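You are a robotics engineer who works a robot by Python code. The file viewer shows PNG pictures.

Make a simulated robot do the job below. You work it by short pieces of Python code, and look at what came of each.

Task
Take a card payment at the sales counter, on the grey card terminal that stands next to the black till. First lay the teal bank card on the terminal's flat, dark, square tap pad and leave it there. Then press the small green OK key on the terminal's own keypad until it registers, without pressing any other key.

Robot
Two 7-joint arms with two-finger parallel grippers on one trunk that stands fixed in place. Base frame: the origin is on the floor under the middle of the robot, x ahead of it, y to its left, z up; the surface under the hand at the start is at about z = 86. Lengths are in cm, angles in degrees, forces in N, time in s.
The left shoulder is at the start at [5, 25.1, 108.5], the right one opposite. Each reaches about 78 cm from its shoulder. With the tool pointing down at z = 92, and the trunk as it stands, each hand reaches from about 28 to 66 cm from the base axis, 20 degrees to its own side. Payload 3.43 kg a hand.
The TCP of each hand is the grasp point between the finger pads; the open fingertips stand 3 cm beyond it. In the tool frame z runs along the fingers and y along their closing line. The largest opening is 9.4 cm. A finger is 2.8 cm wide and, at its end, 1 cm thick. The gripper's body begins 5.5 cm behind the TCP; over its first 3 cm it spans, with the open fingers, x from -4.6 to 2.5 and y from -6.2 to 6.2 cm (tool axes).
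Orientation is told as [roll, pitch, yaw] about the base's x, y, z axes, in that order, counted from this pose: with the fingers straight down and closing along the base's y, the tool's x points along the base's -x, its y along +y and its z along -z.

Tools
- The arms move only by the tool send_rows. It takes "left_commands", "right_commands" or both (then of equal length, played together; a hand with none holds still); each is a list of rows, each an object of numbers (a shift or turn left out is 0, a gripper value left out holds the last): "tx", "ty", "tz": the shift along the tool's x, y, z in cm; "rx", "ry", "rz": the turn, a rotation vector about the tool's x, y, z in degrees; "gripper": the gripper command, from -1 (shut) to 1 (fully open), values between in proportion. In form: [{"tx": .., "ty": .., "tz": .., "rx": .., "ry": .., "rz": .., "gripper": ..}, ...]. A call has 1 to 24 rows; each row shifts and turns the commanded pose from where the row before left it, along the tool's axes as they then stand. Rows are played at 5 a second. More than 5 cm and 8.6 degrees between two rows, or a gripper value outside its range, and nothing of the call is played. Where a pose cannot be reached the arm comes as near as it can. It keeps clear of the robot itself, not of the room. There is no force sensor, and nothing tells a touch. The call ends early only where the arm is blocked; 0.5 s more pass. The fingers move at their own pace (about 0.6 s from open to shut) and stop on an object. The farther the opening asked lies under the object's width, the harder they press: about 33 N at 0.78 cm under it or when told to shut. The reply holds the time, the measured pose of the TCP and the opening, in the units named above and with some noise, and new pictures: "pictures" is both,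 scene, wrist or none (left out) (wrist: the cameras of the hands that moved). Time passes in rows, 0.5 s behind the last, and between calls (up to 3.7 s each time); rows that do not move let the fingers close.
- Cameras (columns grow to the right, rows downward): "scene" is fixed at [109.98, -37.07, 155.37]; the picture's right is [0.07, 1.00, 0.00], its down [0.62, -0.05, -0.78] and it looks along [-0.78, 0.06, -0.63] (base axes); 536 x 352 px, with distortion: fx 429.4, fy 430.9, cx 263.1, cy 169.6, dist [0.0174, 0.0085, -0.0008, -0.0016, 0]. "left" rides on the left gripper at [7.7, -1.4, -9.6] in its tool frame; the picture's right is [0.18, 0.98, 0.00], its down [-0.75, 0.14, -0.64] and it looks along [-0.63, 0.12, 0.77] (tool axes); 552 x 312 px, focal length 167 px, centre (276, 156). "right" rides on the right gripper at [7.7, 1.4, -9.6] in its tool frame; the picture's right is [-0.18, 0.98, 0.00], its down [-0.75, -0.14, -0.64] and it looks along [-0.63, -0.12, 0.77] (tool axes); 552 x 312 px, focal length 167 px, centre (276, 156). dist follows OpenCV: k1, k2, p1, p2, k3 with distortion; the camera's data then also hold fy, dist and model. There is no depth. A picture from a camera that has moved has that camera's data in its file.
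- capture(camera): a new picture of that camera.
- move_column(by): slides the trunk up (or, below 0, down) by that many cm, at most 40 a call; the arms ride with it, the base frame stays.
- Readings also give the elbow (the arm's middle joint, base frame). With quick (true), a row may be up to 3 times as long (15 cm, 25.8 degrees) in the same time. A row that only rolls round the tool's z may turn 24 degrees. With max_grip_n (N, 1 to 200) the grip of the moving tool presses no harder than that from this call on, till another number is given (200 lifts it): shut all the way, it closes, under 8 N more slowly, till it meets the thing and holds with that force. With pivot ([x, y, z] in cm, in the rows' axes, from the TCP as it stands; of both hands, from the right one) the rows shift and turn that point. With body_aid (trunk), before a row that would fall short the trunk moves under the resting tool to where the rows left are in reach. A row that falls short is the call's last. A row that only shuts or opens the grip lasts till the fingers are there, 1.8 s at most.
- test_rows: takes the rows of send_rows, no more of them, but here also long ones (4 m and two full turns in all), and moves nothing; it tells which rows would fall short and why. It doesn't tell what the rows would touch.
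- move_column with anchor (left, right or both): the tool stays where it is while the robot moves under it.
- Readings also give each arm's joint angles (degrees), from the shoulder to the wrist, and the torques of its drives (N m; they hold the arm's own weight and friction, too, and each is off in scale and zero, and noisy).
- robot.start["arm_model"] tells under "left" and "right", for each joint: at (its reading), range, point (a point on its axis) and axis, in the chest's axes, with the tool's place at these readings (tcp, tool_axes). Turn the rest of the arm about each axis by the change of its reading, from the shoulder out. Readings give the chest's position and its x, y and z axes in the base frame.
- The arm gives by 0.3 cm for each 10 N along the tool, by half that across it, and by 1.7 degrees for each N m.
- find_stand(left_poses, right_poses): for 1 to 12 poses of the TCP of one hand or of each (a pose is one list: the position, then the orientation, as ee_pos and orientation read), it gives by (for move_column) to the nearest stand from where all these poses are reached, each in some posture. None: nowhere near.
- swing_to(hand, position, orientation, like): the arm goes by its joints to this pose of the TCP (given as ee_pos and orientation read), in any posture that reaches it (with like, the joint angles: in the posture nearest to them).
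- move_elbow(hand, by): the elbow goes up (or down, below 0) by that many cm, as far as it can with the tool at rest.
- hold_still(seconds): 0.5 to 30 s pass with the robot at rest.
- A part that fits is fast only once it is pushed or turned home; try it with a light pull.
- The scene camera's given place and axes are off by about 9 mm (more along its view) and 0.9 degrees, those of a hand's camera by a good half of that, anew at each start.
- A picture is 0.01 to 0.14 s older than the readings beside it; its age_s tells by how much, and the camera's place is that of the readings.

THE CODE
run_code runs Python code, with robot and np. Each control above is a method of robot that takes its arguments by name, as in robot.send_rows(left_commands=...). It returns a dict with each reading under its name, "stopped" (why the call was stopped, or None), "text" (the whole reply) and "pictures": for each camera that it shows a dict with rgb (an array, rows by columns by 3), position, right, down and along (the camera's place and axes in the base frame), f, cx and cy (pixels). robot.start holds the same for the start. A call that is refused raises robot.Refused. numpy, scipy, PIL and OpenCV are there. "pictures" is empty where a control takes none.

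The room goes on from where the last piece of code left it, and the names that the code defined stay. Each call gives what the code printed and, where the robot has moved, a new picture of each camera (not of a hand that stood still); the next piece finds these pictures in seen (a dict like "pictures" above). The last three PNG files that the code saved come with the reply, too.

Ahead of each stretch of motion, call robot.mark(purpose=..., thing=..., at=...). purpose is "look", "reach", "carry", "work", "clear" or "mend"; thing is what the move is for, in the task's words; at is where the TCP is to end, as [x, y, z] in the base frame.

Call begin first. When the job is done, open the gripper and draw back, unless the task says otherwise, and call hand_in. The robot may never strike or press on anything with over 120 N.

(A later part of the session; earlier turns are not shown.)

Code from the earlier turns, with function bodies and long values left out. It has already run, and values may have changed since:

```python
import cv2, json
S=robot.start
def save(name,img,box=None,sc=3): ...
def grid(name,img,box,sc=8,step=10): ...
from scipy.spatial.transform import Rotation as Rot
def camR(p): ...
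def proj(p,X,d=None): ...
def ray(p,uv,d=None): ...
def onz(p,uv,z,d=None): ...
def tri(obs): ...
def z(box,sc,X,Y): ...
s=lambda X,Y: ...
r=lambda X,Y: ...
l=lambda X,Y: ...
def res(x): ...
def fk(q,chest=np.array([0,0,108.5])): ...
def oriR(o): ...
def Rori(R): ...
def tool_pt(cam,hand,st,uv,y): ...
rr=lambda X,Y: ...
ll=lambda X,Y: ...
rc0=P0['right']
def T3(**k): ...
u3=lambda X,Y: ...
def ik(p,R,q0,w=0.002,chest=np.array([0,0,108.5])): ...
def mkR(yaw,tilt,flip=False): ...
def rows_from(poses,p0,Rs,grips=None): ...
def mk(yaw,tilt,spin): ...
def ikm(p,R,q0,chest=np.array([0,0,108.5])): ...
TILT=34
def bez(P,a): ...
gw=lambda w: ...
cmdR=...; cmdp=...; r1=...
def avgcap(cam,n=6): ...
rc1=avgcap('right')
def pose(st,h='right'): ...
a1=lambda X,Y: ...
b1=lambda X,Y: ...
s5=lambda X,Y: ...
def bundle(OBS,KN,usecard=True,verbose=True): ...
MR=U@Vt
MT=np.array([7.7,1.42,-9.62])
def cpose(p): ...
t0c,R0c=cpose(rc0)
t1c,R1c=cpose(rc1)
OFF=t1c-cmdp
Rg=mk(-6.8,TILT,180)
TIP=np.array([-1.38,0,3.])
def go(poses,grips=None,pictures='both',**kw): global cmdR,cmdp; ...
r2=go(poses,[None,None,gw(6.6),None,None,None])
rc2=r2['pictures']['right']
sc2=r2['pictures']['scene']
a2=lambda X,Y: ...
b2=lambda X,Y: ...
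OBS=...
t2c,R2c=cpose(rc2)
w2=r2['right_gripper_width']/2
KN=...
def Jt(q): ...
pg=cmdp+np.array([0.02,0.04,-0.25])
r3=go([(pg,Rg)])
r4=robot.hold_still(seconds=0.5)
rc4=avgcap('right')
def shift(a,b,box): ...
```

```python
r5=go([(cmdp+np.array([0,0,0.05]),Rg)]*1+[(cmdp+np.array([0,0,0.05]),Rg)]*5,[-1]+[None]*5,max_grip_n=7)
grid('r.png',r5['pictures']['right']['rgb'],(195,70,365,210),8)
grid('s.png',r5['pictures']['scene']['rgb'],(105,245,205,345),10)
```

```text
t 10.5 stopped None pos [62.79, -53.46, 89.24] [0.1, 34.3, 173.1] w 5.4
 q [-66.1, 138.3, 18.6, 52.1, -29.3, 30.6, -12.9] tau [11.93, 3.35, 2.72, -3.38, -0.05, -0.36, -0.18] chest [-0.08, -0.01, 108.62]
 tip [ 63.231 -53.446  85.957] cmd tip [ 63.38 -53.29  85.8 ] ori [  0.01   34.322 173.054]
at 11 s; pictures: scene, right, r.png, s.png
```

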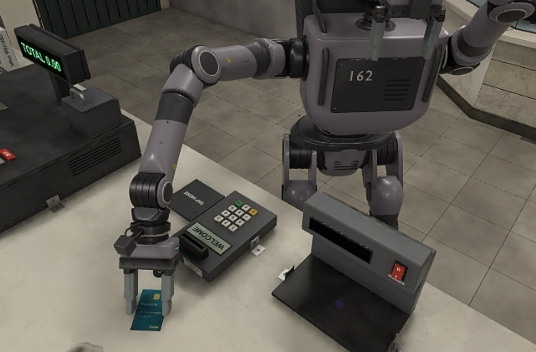

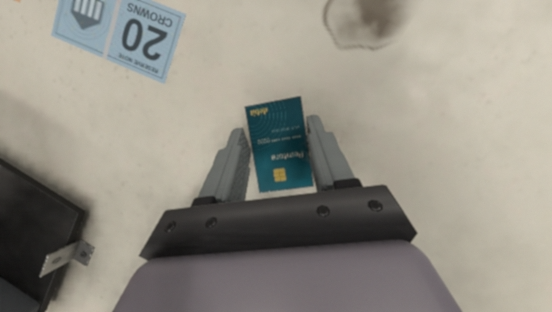

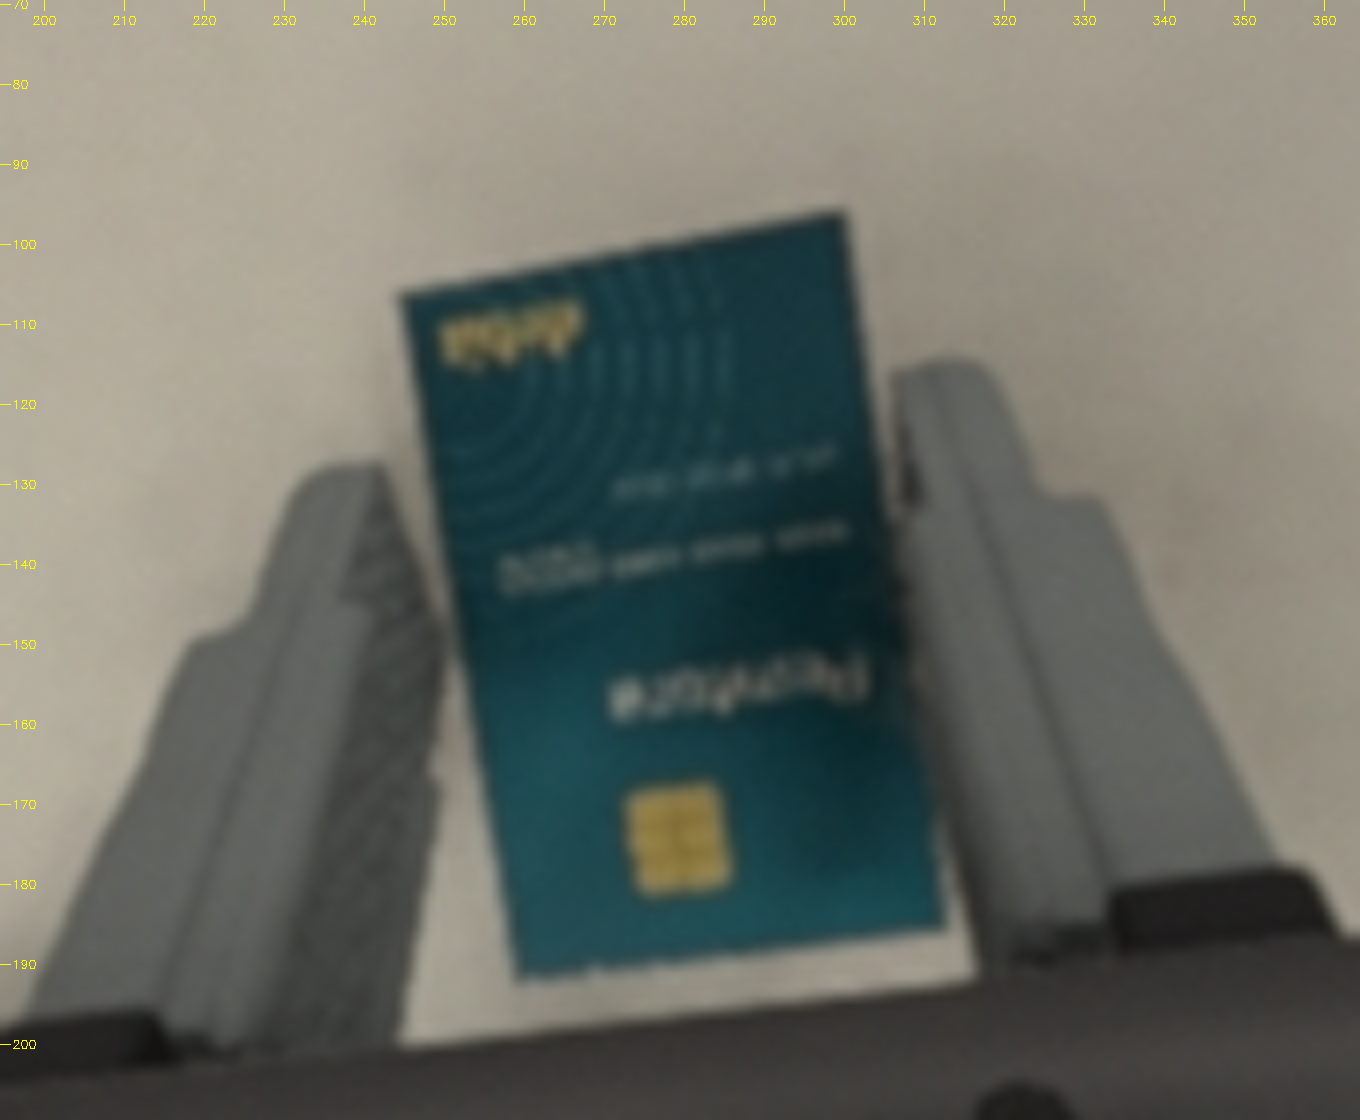

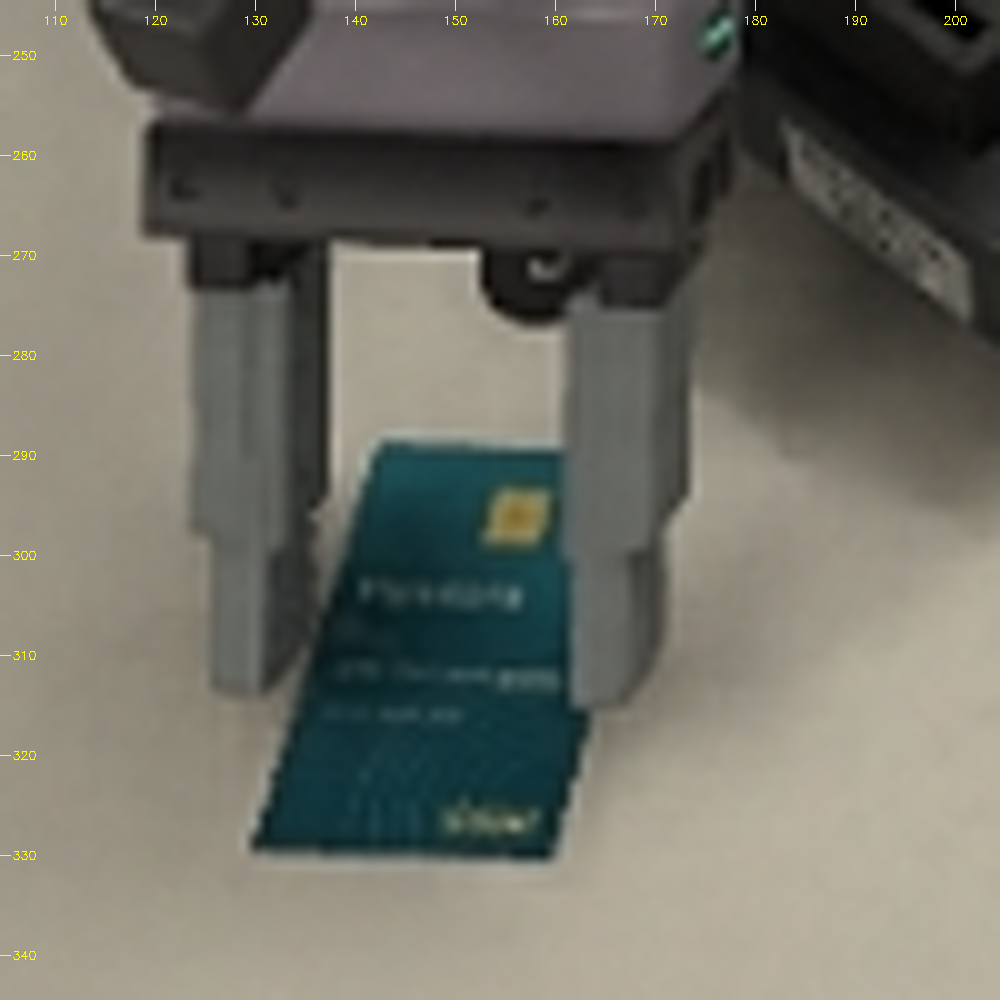

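```python
ZG=r5['right_ee_pos'][2]
Rp=mk(-45,TILT,180)
padc=np.array([34.54,-46.86,86.75])
robot.mark(purpose='carry',thing='teal bank card to the tap pad',at=[float(v) for v in padc-Rp@TIP])
p0=cmdp.copy()
r6=go([(p0+np.array([dx,dy,dz]),Rg) for dx,dy,dz in [(0,0,0.3),(0,0,0.8),(-0.1,0,1.7),(-0.3,-0.1,3.0)]])
grid('r.png',r6['pictures']['right']['rgb'],(195,70,365,210),8)
grid('s.png',r6['pictures']['scene']['rgb'],(105,235,205,345),10)
```

```text
t 11.8 stopped None pos [62.41, -53.42, 91.93] [0.0, 34.1, 173.1] w 5.4
 q [-61.6, 138.4, 16.8, 53.4, -30.0, 33.3, -11.9] tau [13.06, 3.99, 3.66, -4.93, 0.04, -0.6, -0.25] chest [-0.05, -0.04, 108.61]
 tip [ 63.073 -53.521  88.638] cmd tip [ 63.08 -53.39  88.8 ] ori [  0.063  34.115 173.123]
at 12 s; pictures: scene, right, r.png, s.png
```

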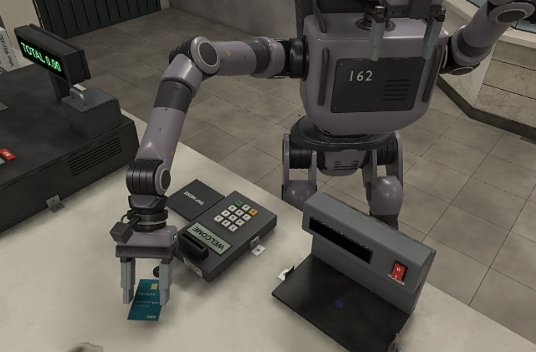

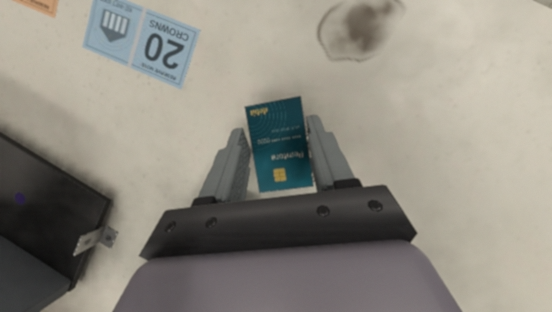

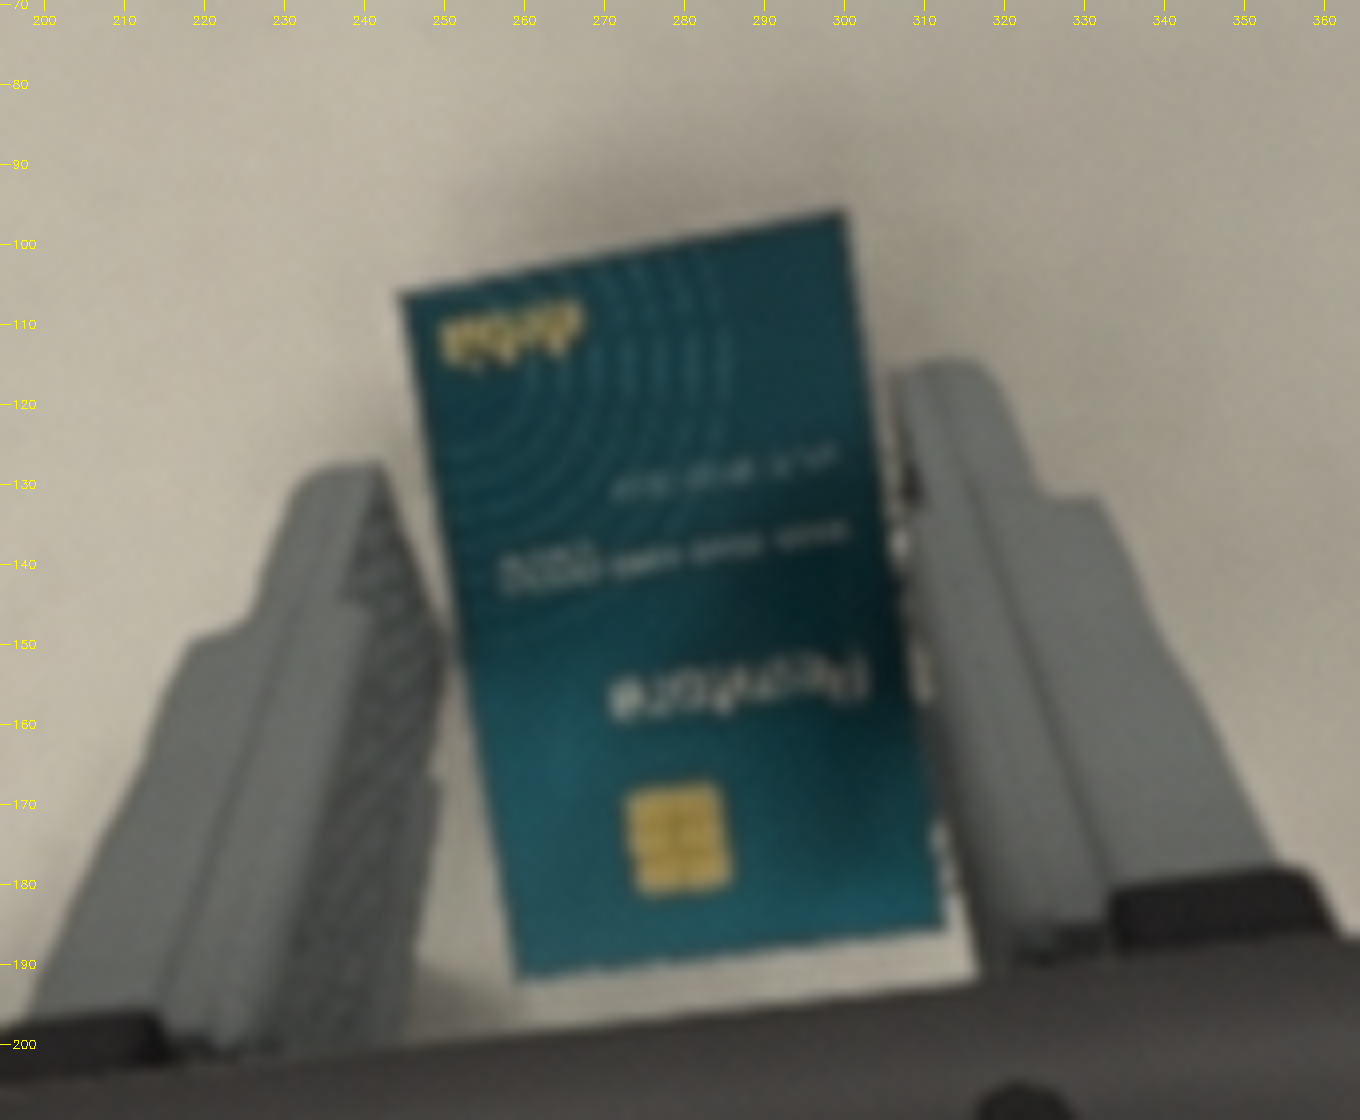

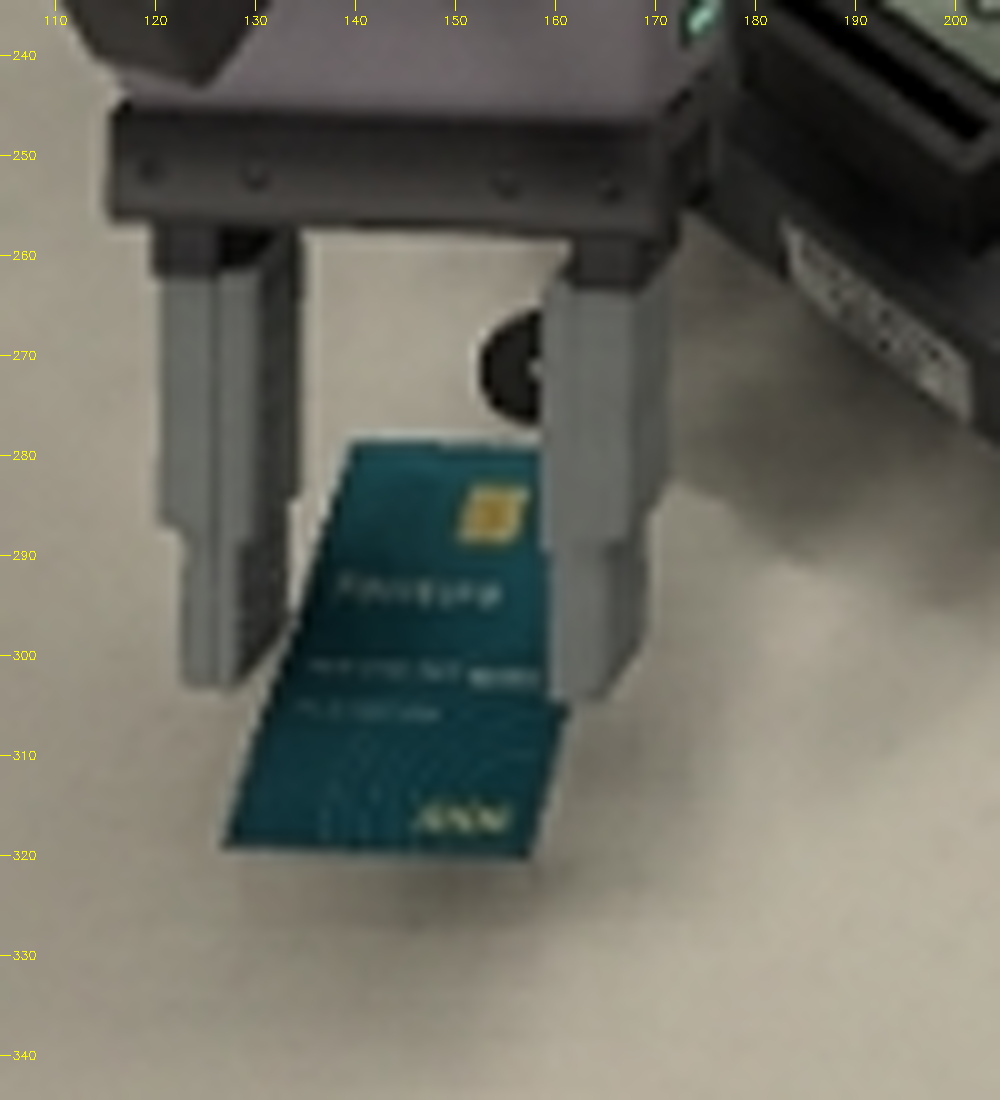

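```python
tip0=cmdp+OFF+cmdR@TIP
tip1=padc+np.array([0,0,2.6])
N=18
aa=np.linspace(0,1,N+1)[1:]; ss=0.15*aa+0.85*(3*aa**2-2*aa**3)
poses=[]
for s_ in ss:
    R=mk(-6.8+(-45+6.8)*s_,TILT,180); tp=bez([tip0,[60,-57,95.5],[40,-54,95.5],tip1],s_)
    poses.append((tp-R@TIP-OFF,R))
rows=rows_from(poses,cmdp,cmdR)
print(np.array([p+OFF+R@TIP for p,R in poses]))
t=robot.test_rows(right_commands=rows); print(t['text'])
if 'every row' in t['text']:
    r7=go(poses)
    save('r.png',r7['pictures']['right']['rgb'],None,3)
    grid('s.png',r7['pictures']['scene']['rgb'],(140,140,290,260),8)
```

```text
[[ 62.92  -53.557  89.115]
 [ 62.553 -53.845  89.679]
 [ 61.896 -54.191  90.413]
 [ 60.865 -54.528  91.23 ]
 [ 59.402 -54.789  92.044]
 [ 57.493 -54.917  92.776]
 [ 55.175 -54.869  93.358]
 [ 52.536 -54.618  93.741]
 [ 49.703 -54.156  93.894]
 [ 46.824 -53.493  93.807]
 [ 44.056 -52.658  93.491]
 [ 41.536 -51.695  92.979]
 [ 39.369 -50.66   92.319]
 [ 37.618 -49.619  91.578]
 [ 36.297 -48.646  90.83 ]
 [ 35.379 -47.815  90.157]
 [ 34.812 -47.198  89.639]
 [ 34.54  -46.86   89.35 ]]
every row is in reach
t 15.8 stopped None pos [33.9, -46.59, 92.55] [-0.2, 34.2, 134.9] w 5.35
 q [0.3, 131.2, -23.8, 136.3, -118.1, 47.6, 107.6] tau [3.99, 7.52, 4.28, -2.07, -0.46, 0.2, -0.15] chest [-0.05, -0.03, 108.63]
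 tip [ 34.395 -47.037  89.248] cmd tip [ 34.54 -46.86  89.35] ori [  0.005  34.219 134.902]
at 16 s; pictures: scene, right, r.png, s.png
```

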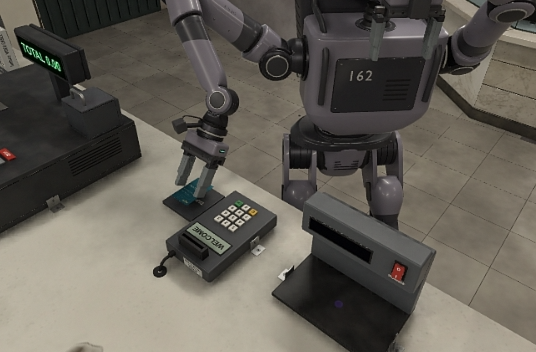

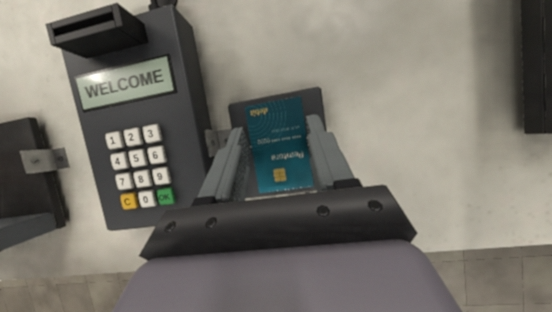

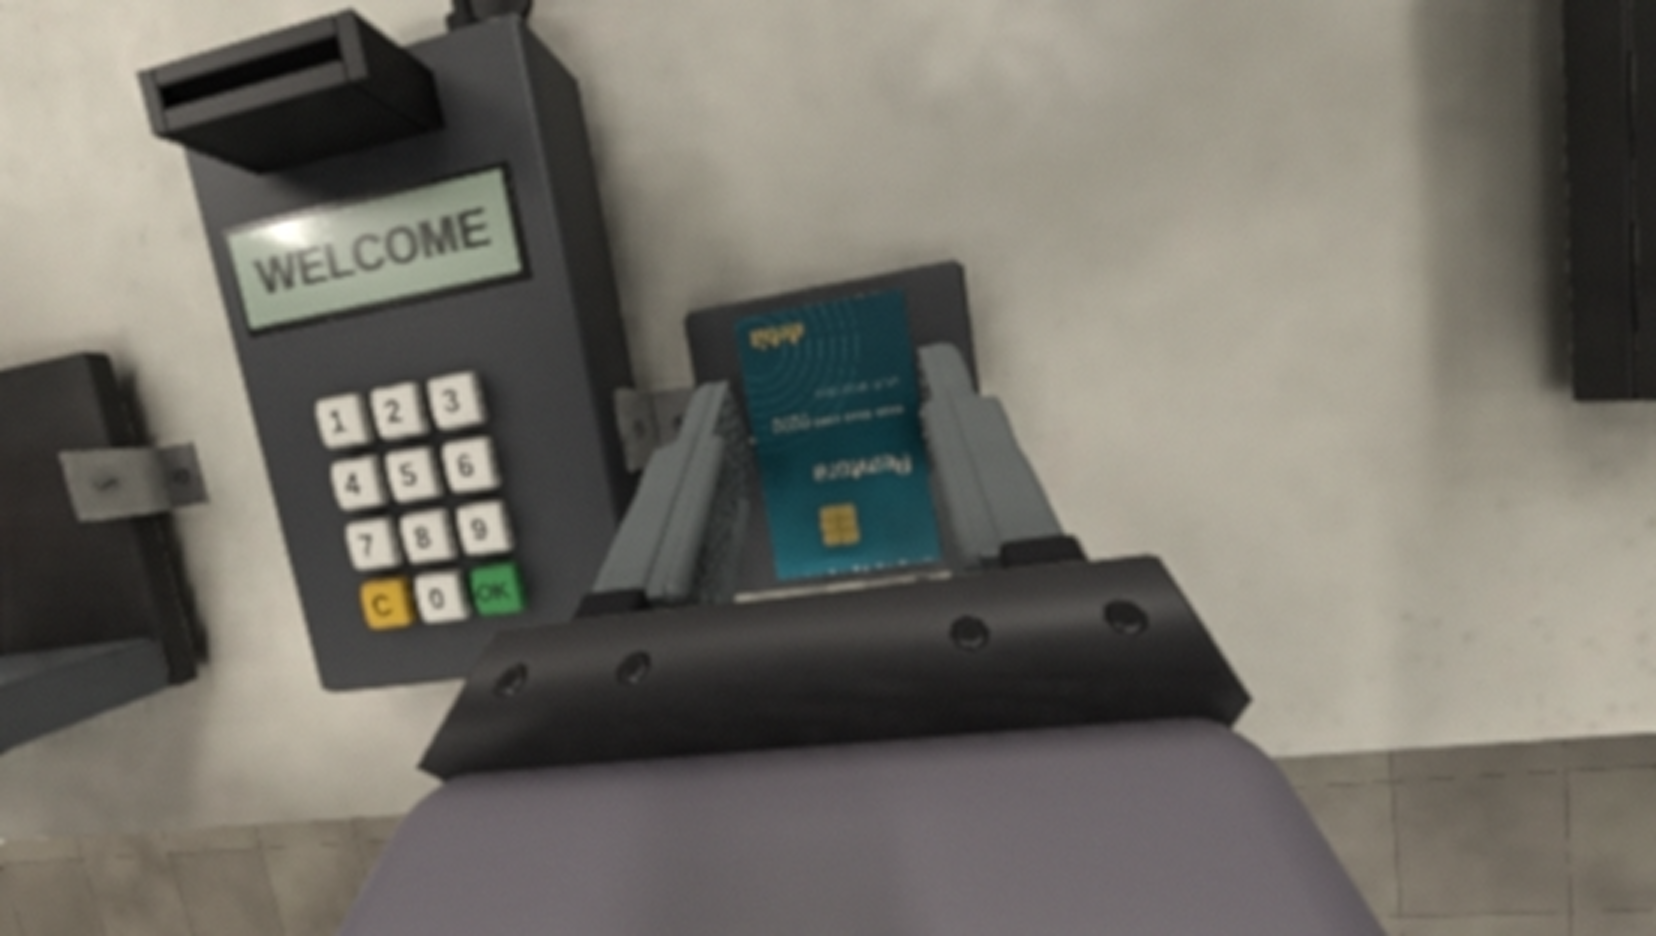

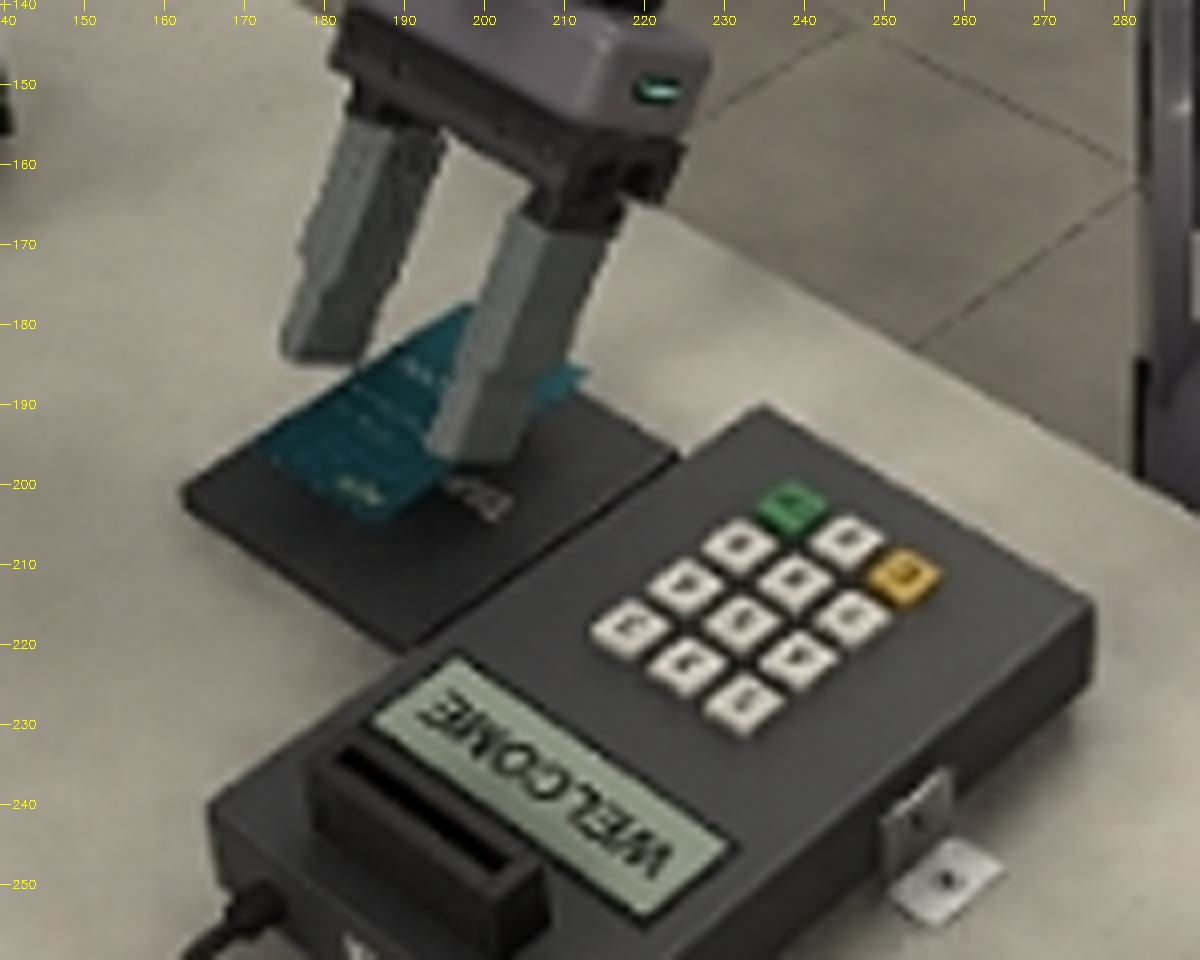

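```python
rc7=avgcap('right')
grid('r.png',rc7['rgb'],(65,45,205,225),8)
grid('l.png',rc7['rgb'],(215,75,345,210),8)
```

```text
at 16 s; pictures: r.png, l.png
```

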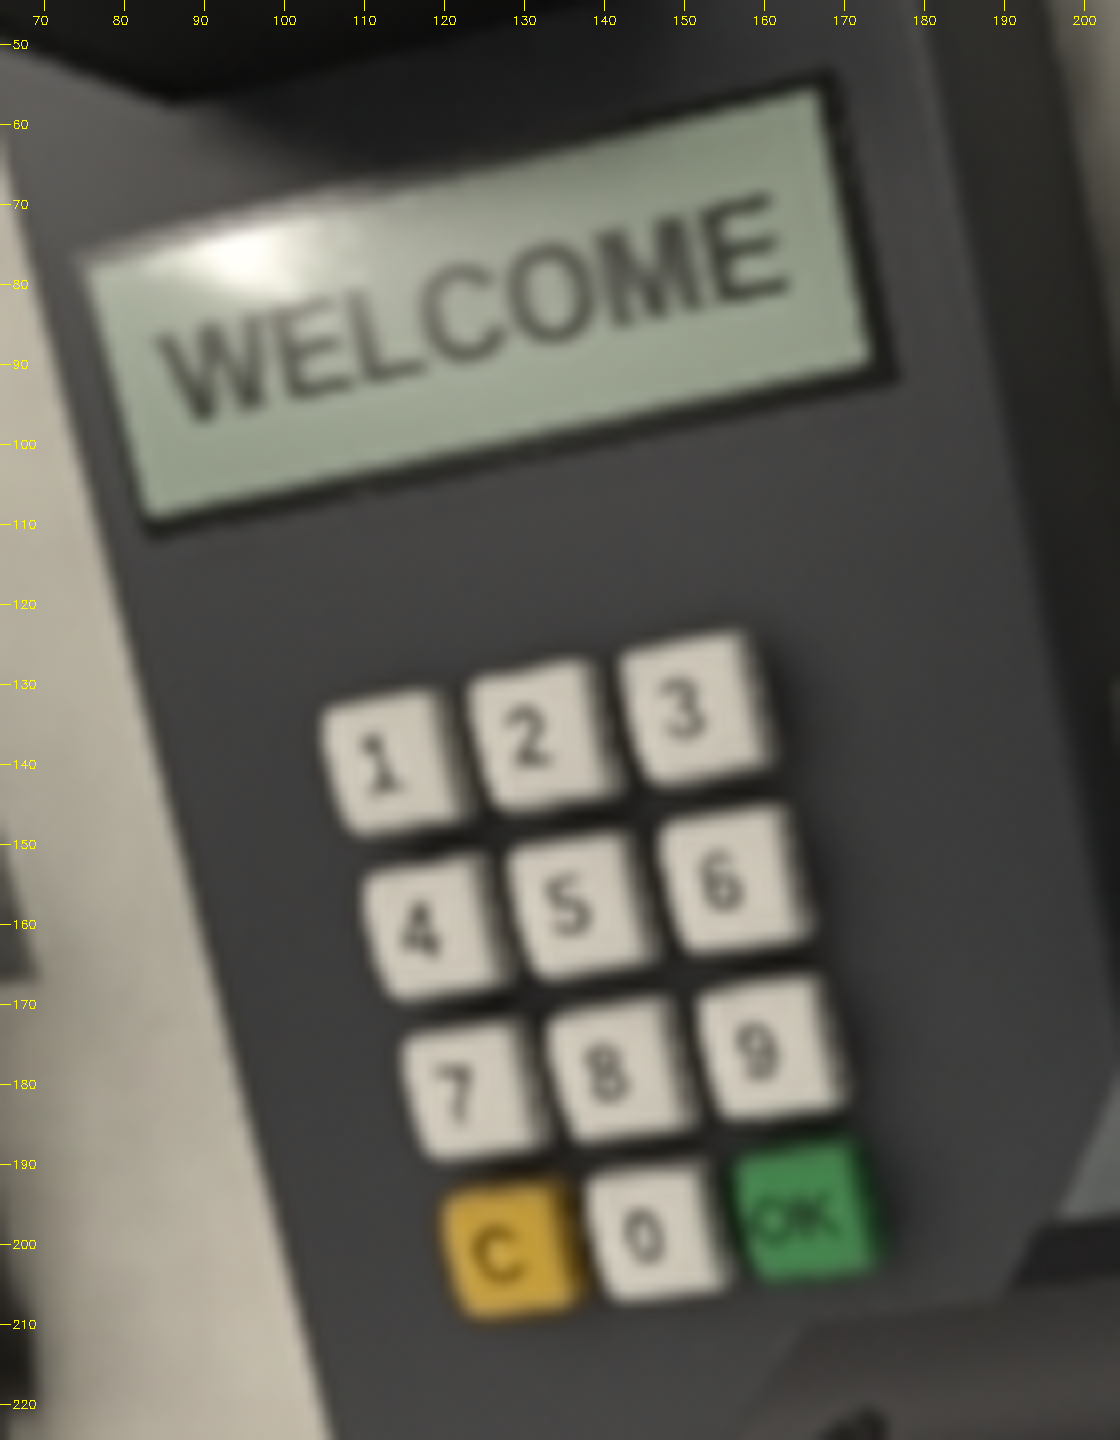

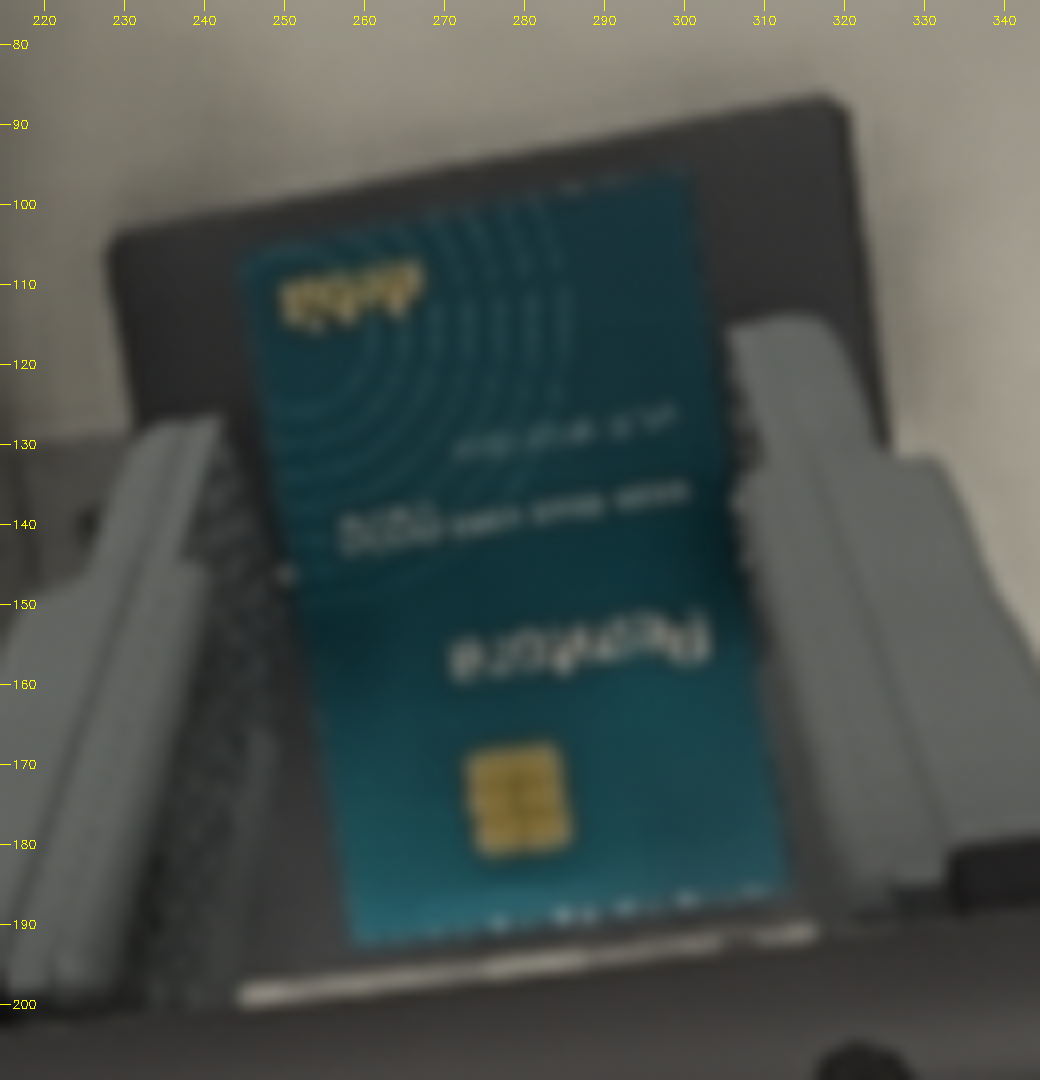

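```python
def fromread(p,st):
    t,R=pose(st); tc,Rc=cpose(p)
    Rm=Rot.from_matrix([R,Rc]).mean().as_matrix()
    q=dict(p); q['position']=t+Rm@MT; A=MR@Rm.T; q['right'],q['down'],q['along']=A; return q
views={id(rc0):fromread(rc0,S),id(rc1):fromread(rc1,r1),id(rc2):fromread(rc2,r2)}
OB2=[(views.get(id(p),p),c,n,uv) for p,c,n,uv in OBS]
def rp(t):
    for tc,k in [(t0c,rc0),(t1c,rc1),(t2c,rc2)]:
        if t is tc: return cpose(views[id(k)])
KN2=[(views.get(id(p),p),c,*rp(t),k,uv) for p,c,t,R,k,uv in KN]
v7=fromread(rc7,r7)
a7=lambda X,Y:z((65,45),8,X,Y); b7=lambda X,Y:z((215,75),8,X,Y)
for n,uv in dict(k1=(383,763),k2=(530,736),k3=(685,709),k7=(460,1091),k8=(606,1071),k9=(760,1049),kC=(498,1250),k0=(643,1232),ok=(795,1212),d1=(873,363),d2=(817,86),d3=(85,266),d4=(148,521)).items():
    OB2.append((v7,1,n,a7(*uv)))
OB2+=[(v7,1,'p3',b7(106,238)),(v7,1,'p2',b7(843,91))]
D,W=bundle(OB2,KN2,False)
cc=np.mean([W[k] for k in ['c1','c2','c3','c4']],0); pc=np.mean([W[k] for k in ['p1','p2','p3','p4']],0)
for k in W: print(k,W[k])
print('card',cc,'pad',pc)
t5,R5=pose(r5); print('tip at grasp',t5+R5@TIP)
t7,R7=pose(r7); print('tip now',t7+R7@TIP,'cmd',cmdp+cmdR@TIP)
cr=R5.T@(cc-t5); print('card centre in tool',cr,'now',t7+R7@cr)
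print('pad near edge',onz(v7,b7(400,968),pc[2],D[1]),onz(v7,b7(780,927),pc[2],D[1]))
for p,c,n,uv in OB2:
    if p is v7: print(n,proj(p,W[n],D[c])[0]-uv)
```

```text
[[ 0.189 -0.066 -1.203  0.085 -0.547  0.276]
 [ 0.028 -0.133 -0.11  -0.224  0.104 -0.05 ]
 [ 0.137 -0.188 -0.158 -0.058  0.565 -0.118]] [1.35  2.984] 0.7905728686627013
KN res [[ 0.202  0.303 -0.14  -0.463  0.278  0.267 -0.469 -1.054  0.716  0.506 -0.453  0.066 -0.647  0.051  0.29  -0.358  0.249 -0.189]
 [-0.475  0.12  -0.155 -0.803 -0.403 -0.389  0.091 -0.352 -1.116 -1.34  -0.232 -0.548 -0.753 -0.888 -0.311  0.125 -0.367 -0.98 ]]
c1 [ 58.755 -55.636  85.782]
c2 [ 59.362 -50.341  85.779]
c3 [ 67.825 -51.324  85.784]
c4 [ 67.212 -56.633  85.782]
chip [ 60.63  -52.794  85.786]
d1 [ 45.336 -45.475  89.906]
d2 [ 47.534 -47.67   89.917]
d3 [ 54.705 -40.475  89.849]
d4 [ 52.487 -38.294  89.865]
grom [ 54.742 -52.835  85.86 ]
k0 [ 41.997 -34.915  90.287]
k1 [ 47.902 -37.85   90.242]
k2 [ 46.415 -39.339  90.277]
k3 [ 44.922 -40.823  90.287]
k7 [ 44.963 -34.887  90.252]
k8 [ 43.457 -36.387  90.297]
k9 [ 41.969 -37.873  90.286]
kC [ 43.495 -33.409  90.247]
ok [ 40.514 -36.392  90.267]
p1 [ 27.131 -46.667  86.705]
p2 [ 34.709 -54.35   86.555]
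p3 [ 41.716 -47.146  86.662]
p4 [ 34.151 -39.661  86.667]
scr [ 50.598 -32.761  85.935]
uvdot [ 65.491 -18.781  86.943]
card [ 63.289 -53.483  85.782] pad [ 34.427 -46.956  86.647]
tip at grasp [ 63.336 -53.531  85.984]
tip now [ 34.292 -46.969  89.293] cmd [ 34.304 -46.976  89.251]
card centre in tool [-1.538 -0.042  3.137] now [ 34.285 -46.901  89.091]
pad near edge [ 32.436 -41.235  86.647] [ 28.587 -45.01   86.647]
k1 [-0.01  -0.112]
k2 [ 0.021 -0.118]
k3 [-0.034 -0.159]
k7 [0.061 0.103]
k8 [0.09 0.07]
k9 [0.051 0.065]
kC [0.11 0.11]
k0 [0.157 0.099]
ok [0.192 0.187]
d1 [ 0.111 -0.129]
d2 [-0.034 -0.058]
d3 [-0.228  0.044]
d4 [-0.098 -0.362]
p3 [0.202 0.188]
p2 [-0.12  -0.048]
at 16 s; pictures: none, as the robot has not moved
```

```python
p0=cmdp.copy(); dp=np.array([0.1,-0.03,86.95-89.28])
r8=go([(p0+dp*a,cmdR) for a in [0.3,0.6,0.82,0.95,1.0]])
t8,R8=pose(r8); print('tip',t8+R8@TIP,'cmd',cmdp+cmdR@TIP)
save('r.png',r8['pictures']['right']['rgb'],None,3)
grid('s.png',r8['pictures']['scene']['rgb'],(140,150,290,270),8)
```

```text
t 17.0 stopped None pos [34.11, -46.49, 90.48] [-0.1, 34.3, 135.0] w 5.35
 q [-3.4, 126.7, -23.0, 135.8, -124.1, 50.2, 110.9] tau [3.33, 6.3, 3.38, -0.64, -0.27, 0.03, -0.13] chest [-0.07, -0.0, 108.65]
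 tip [ 34.52  -46.876  87.178] cmd tip [ 34.64 -46.89  87.02] ori [ -0.052  34.37  134.989]
tip [ 34.503 -46.876  87.224] cmd [ 34.404 -47.006  86.921]
at 17 s; pictures: scene, right, r.png, s.png
```

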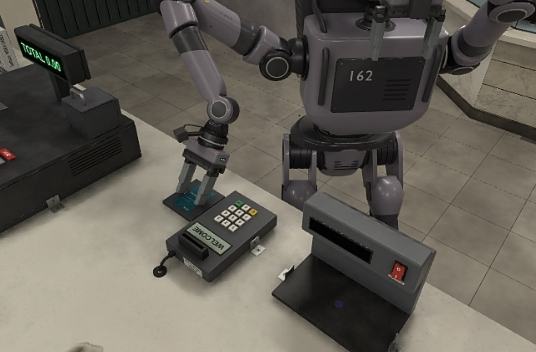

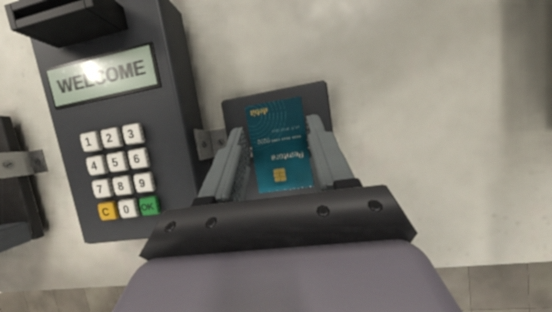

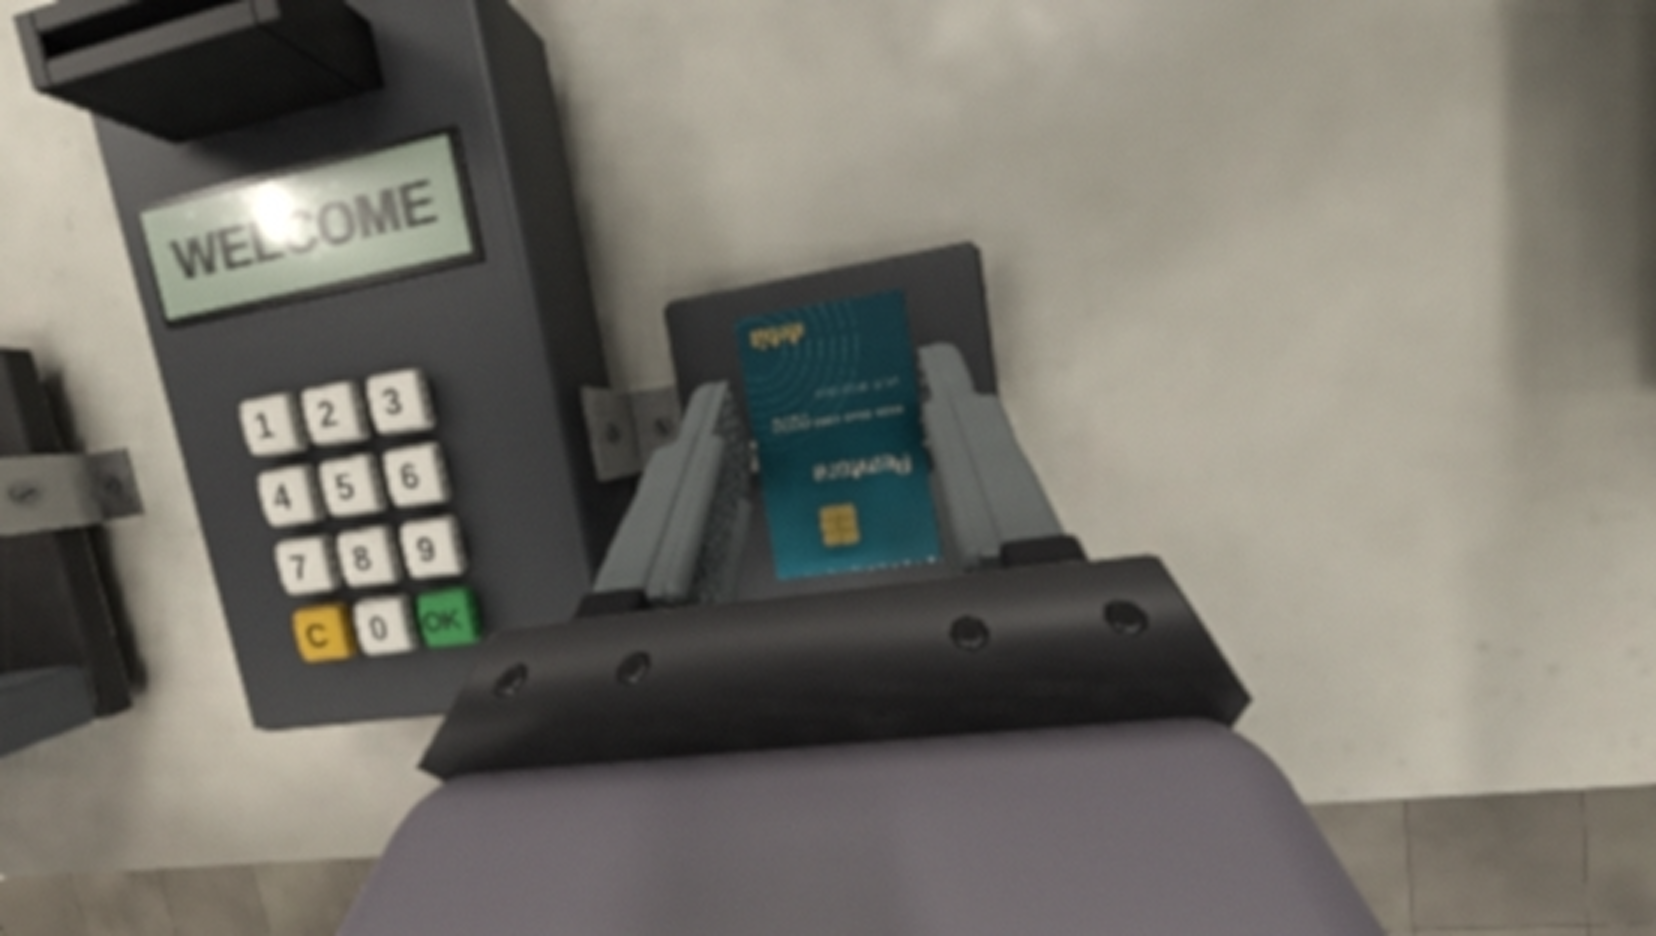

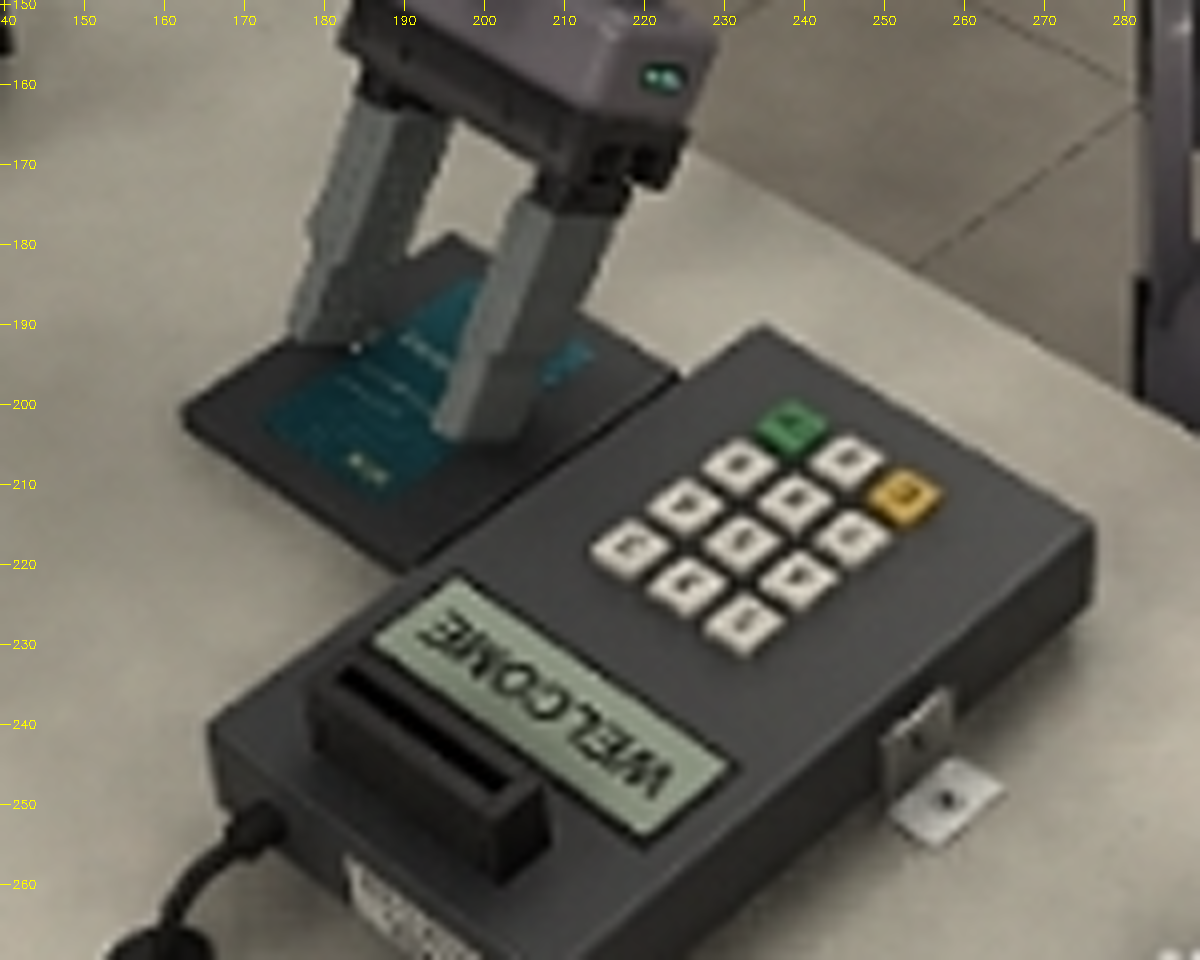

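```python
p0=cmdp.copy()
robot.mark(purpose='clear',thing='teal bank card',at=[float(v) for v in p0+[0,0,3.3]])
up=lambda h:(p0+np.array([0,0,h]),cmdR)
r9=go([up(0.25),up(0.25),up(0.9),up(2.0),up(3.3)],[None,gw(6.8),None,None,None])
save('r.png',r9['pictures']['right']['rgb'],None,3)
grid('s.png',r9['pictures']['scene']['rgb'],(140,150,290,270),8)
```

```text
t 18.9 stopped None pos [33.94, -46.46, 93.5] [0.3, 33.9, 135.2] w 6.75
 q [1.8, 132.2, -23.2, 136.1, -114.5, 47.8, 104.8] tau [3.83, 7.0, 3.68, -2.27, -0.58, 0.15, -0.2] chest [-0.05, -0.04, 108.59]
 tip [ 34.485 -46.889  90.214] cmd tip [ 34.64 -46.89  90.32] ori [  0.284  34.061 135.274]
at 19 s; pictures: scene, right, r.png, s.png
```

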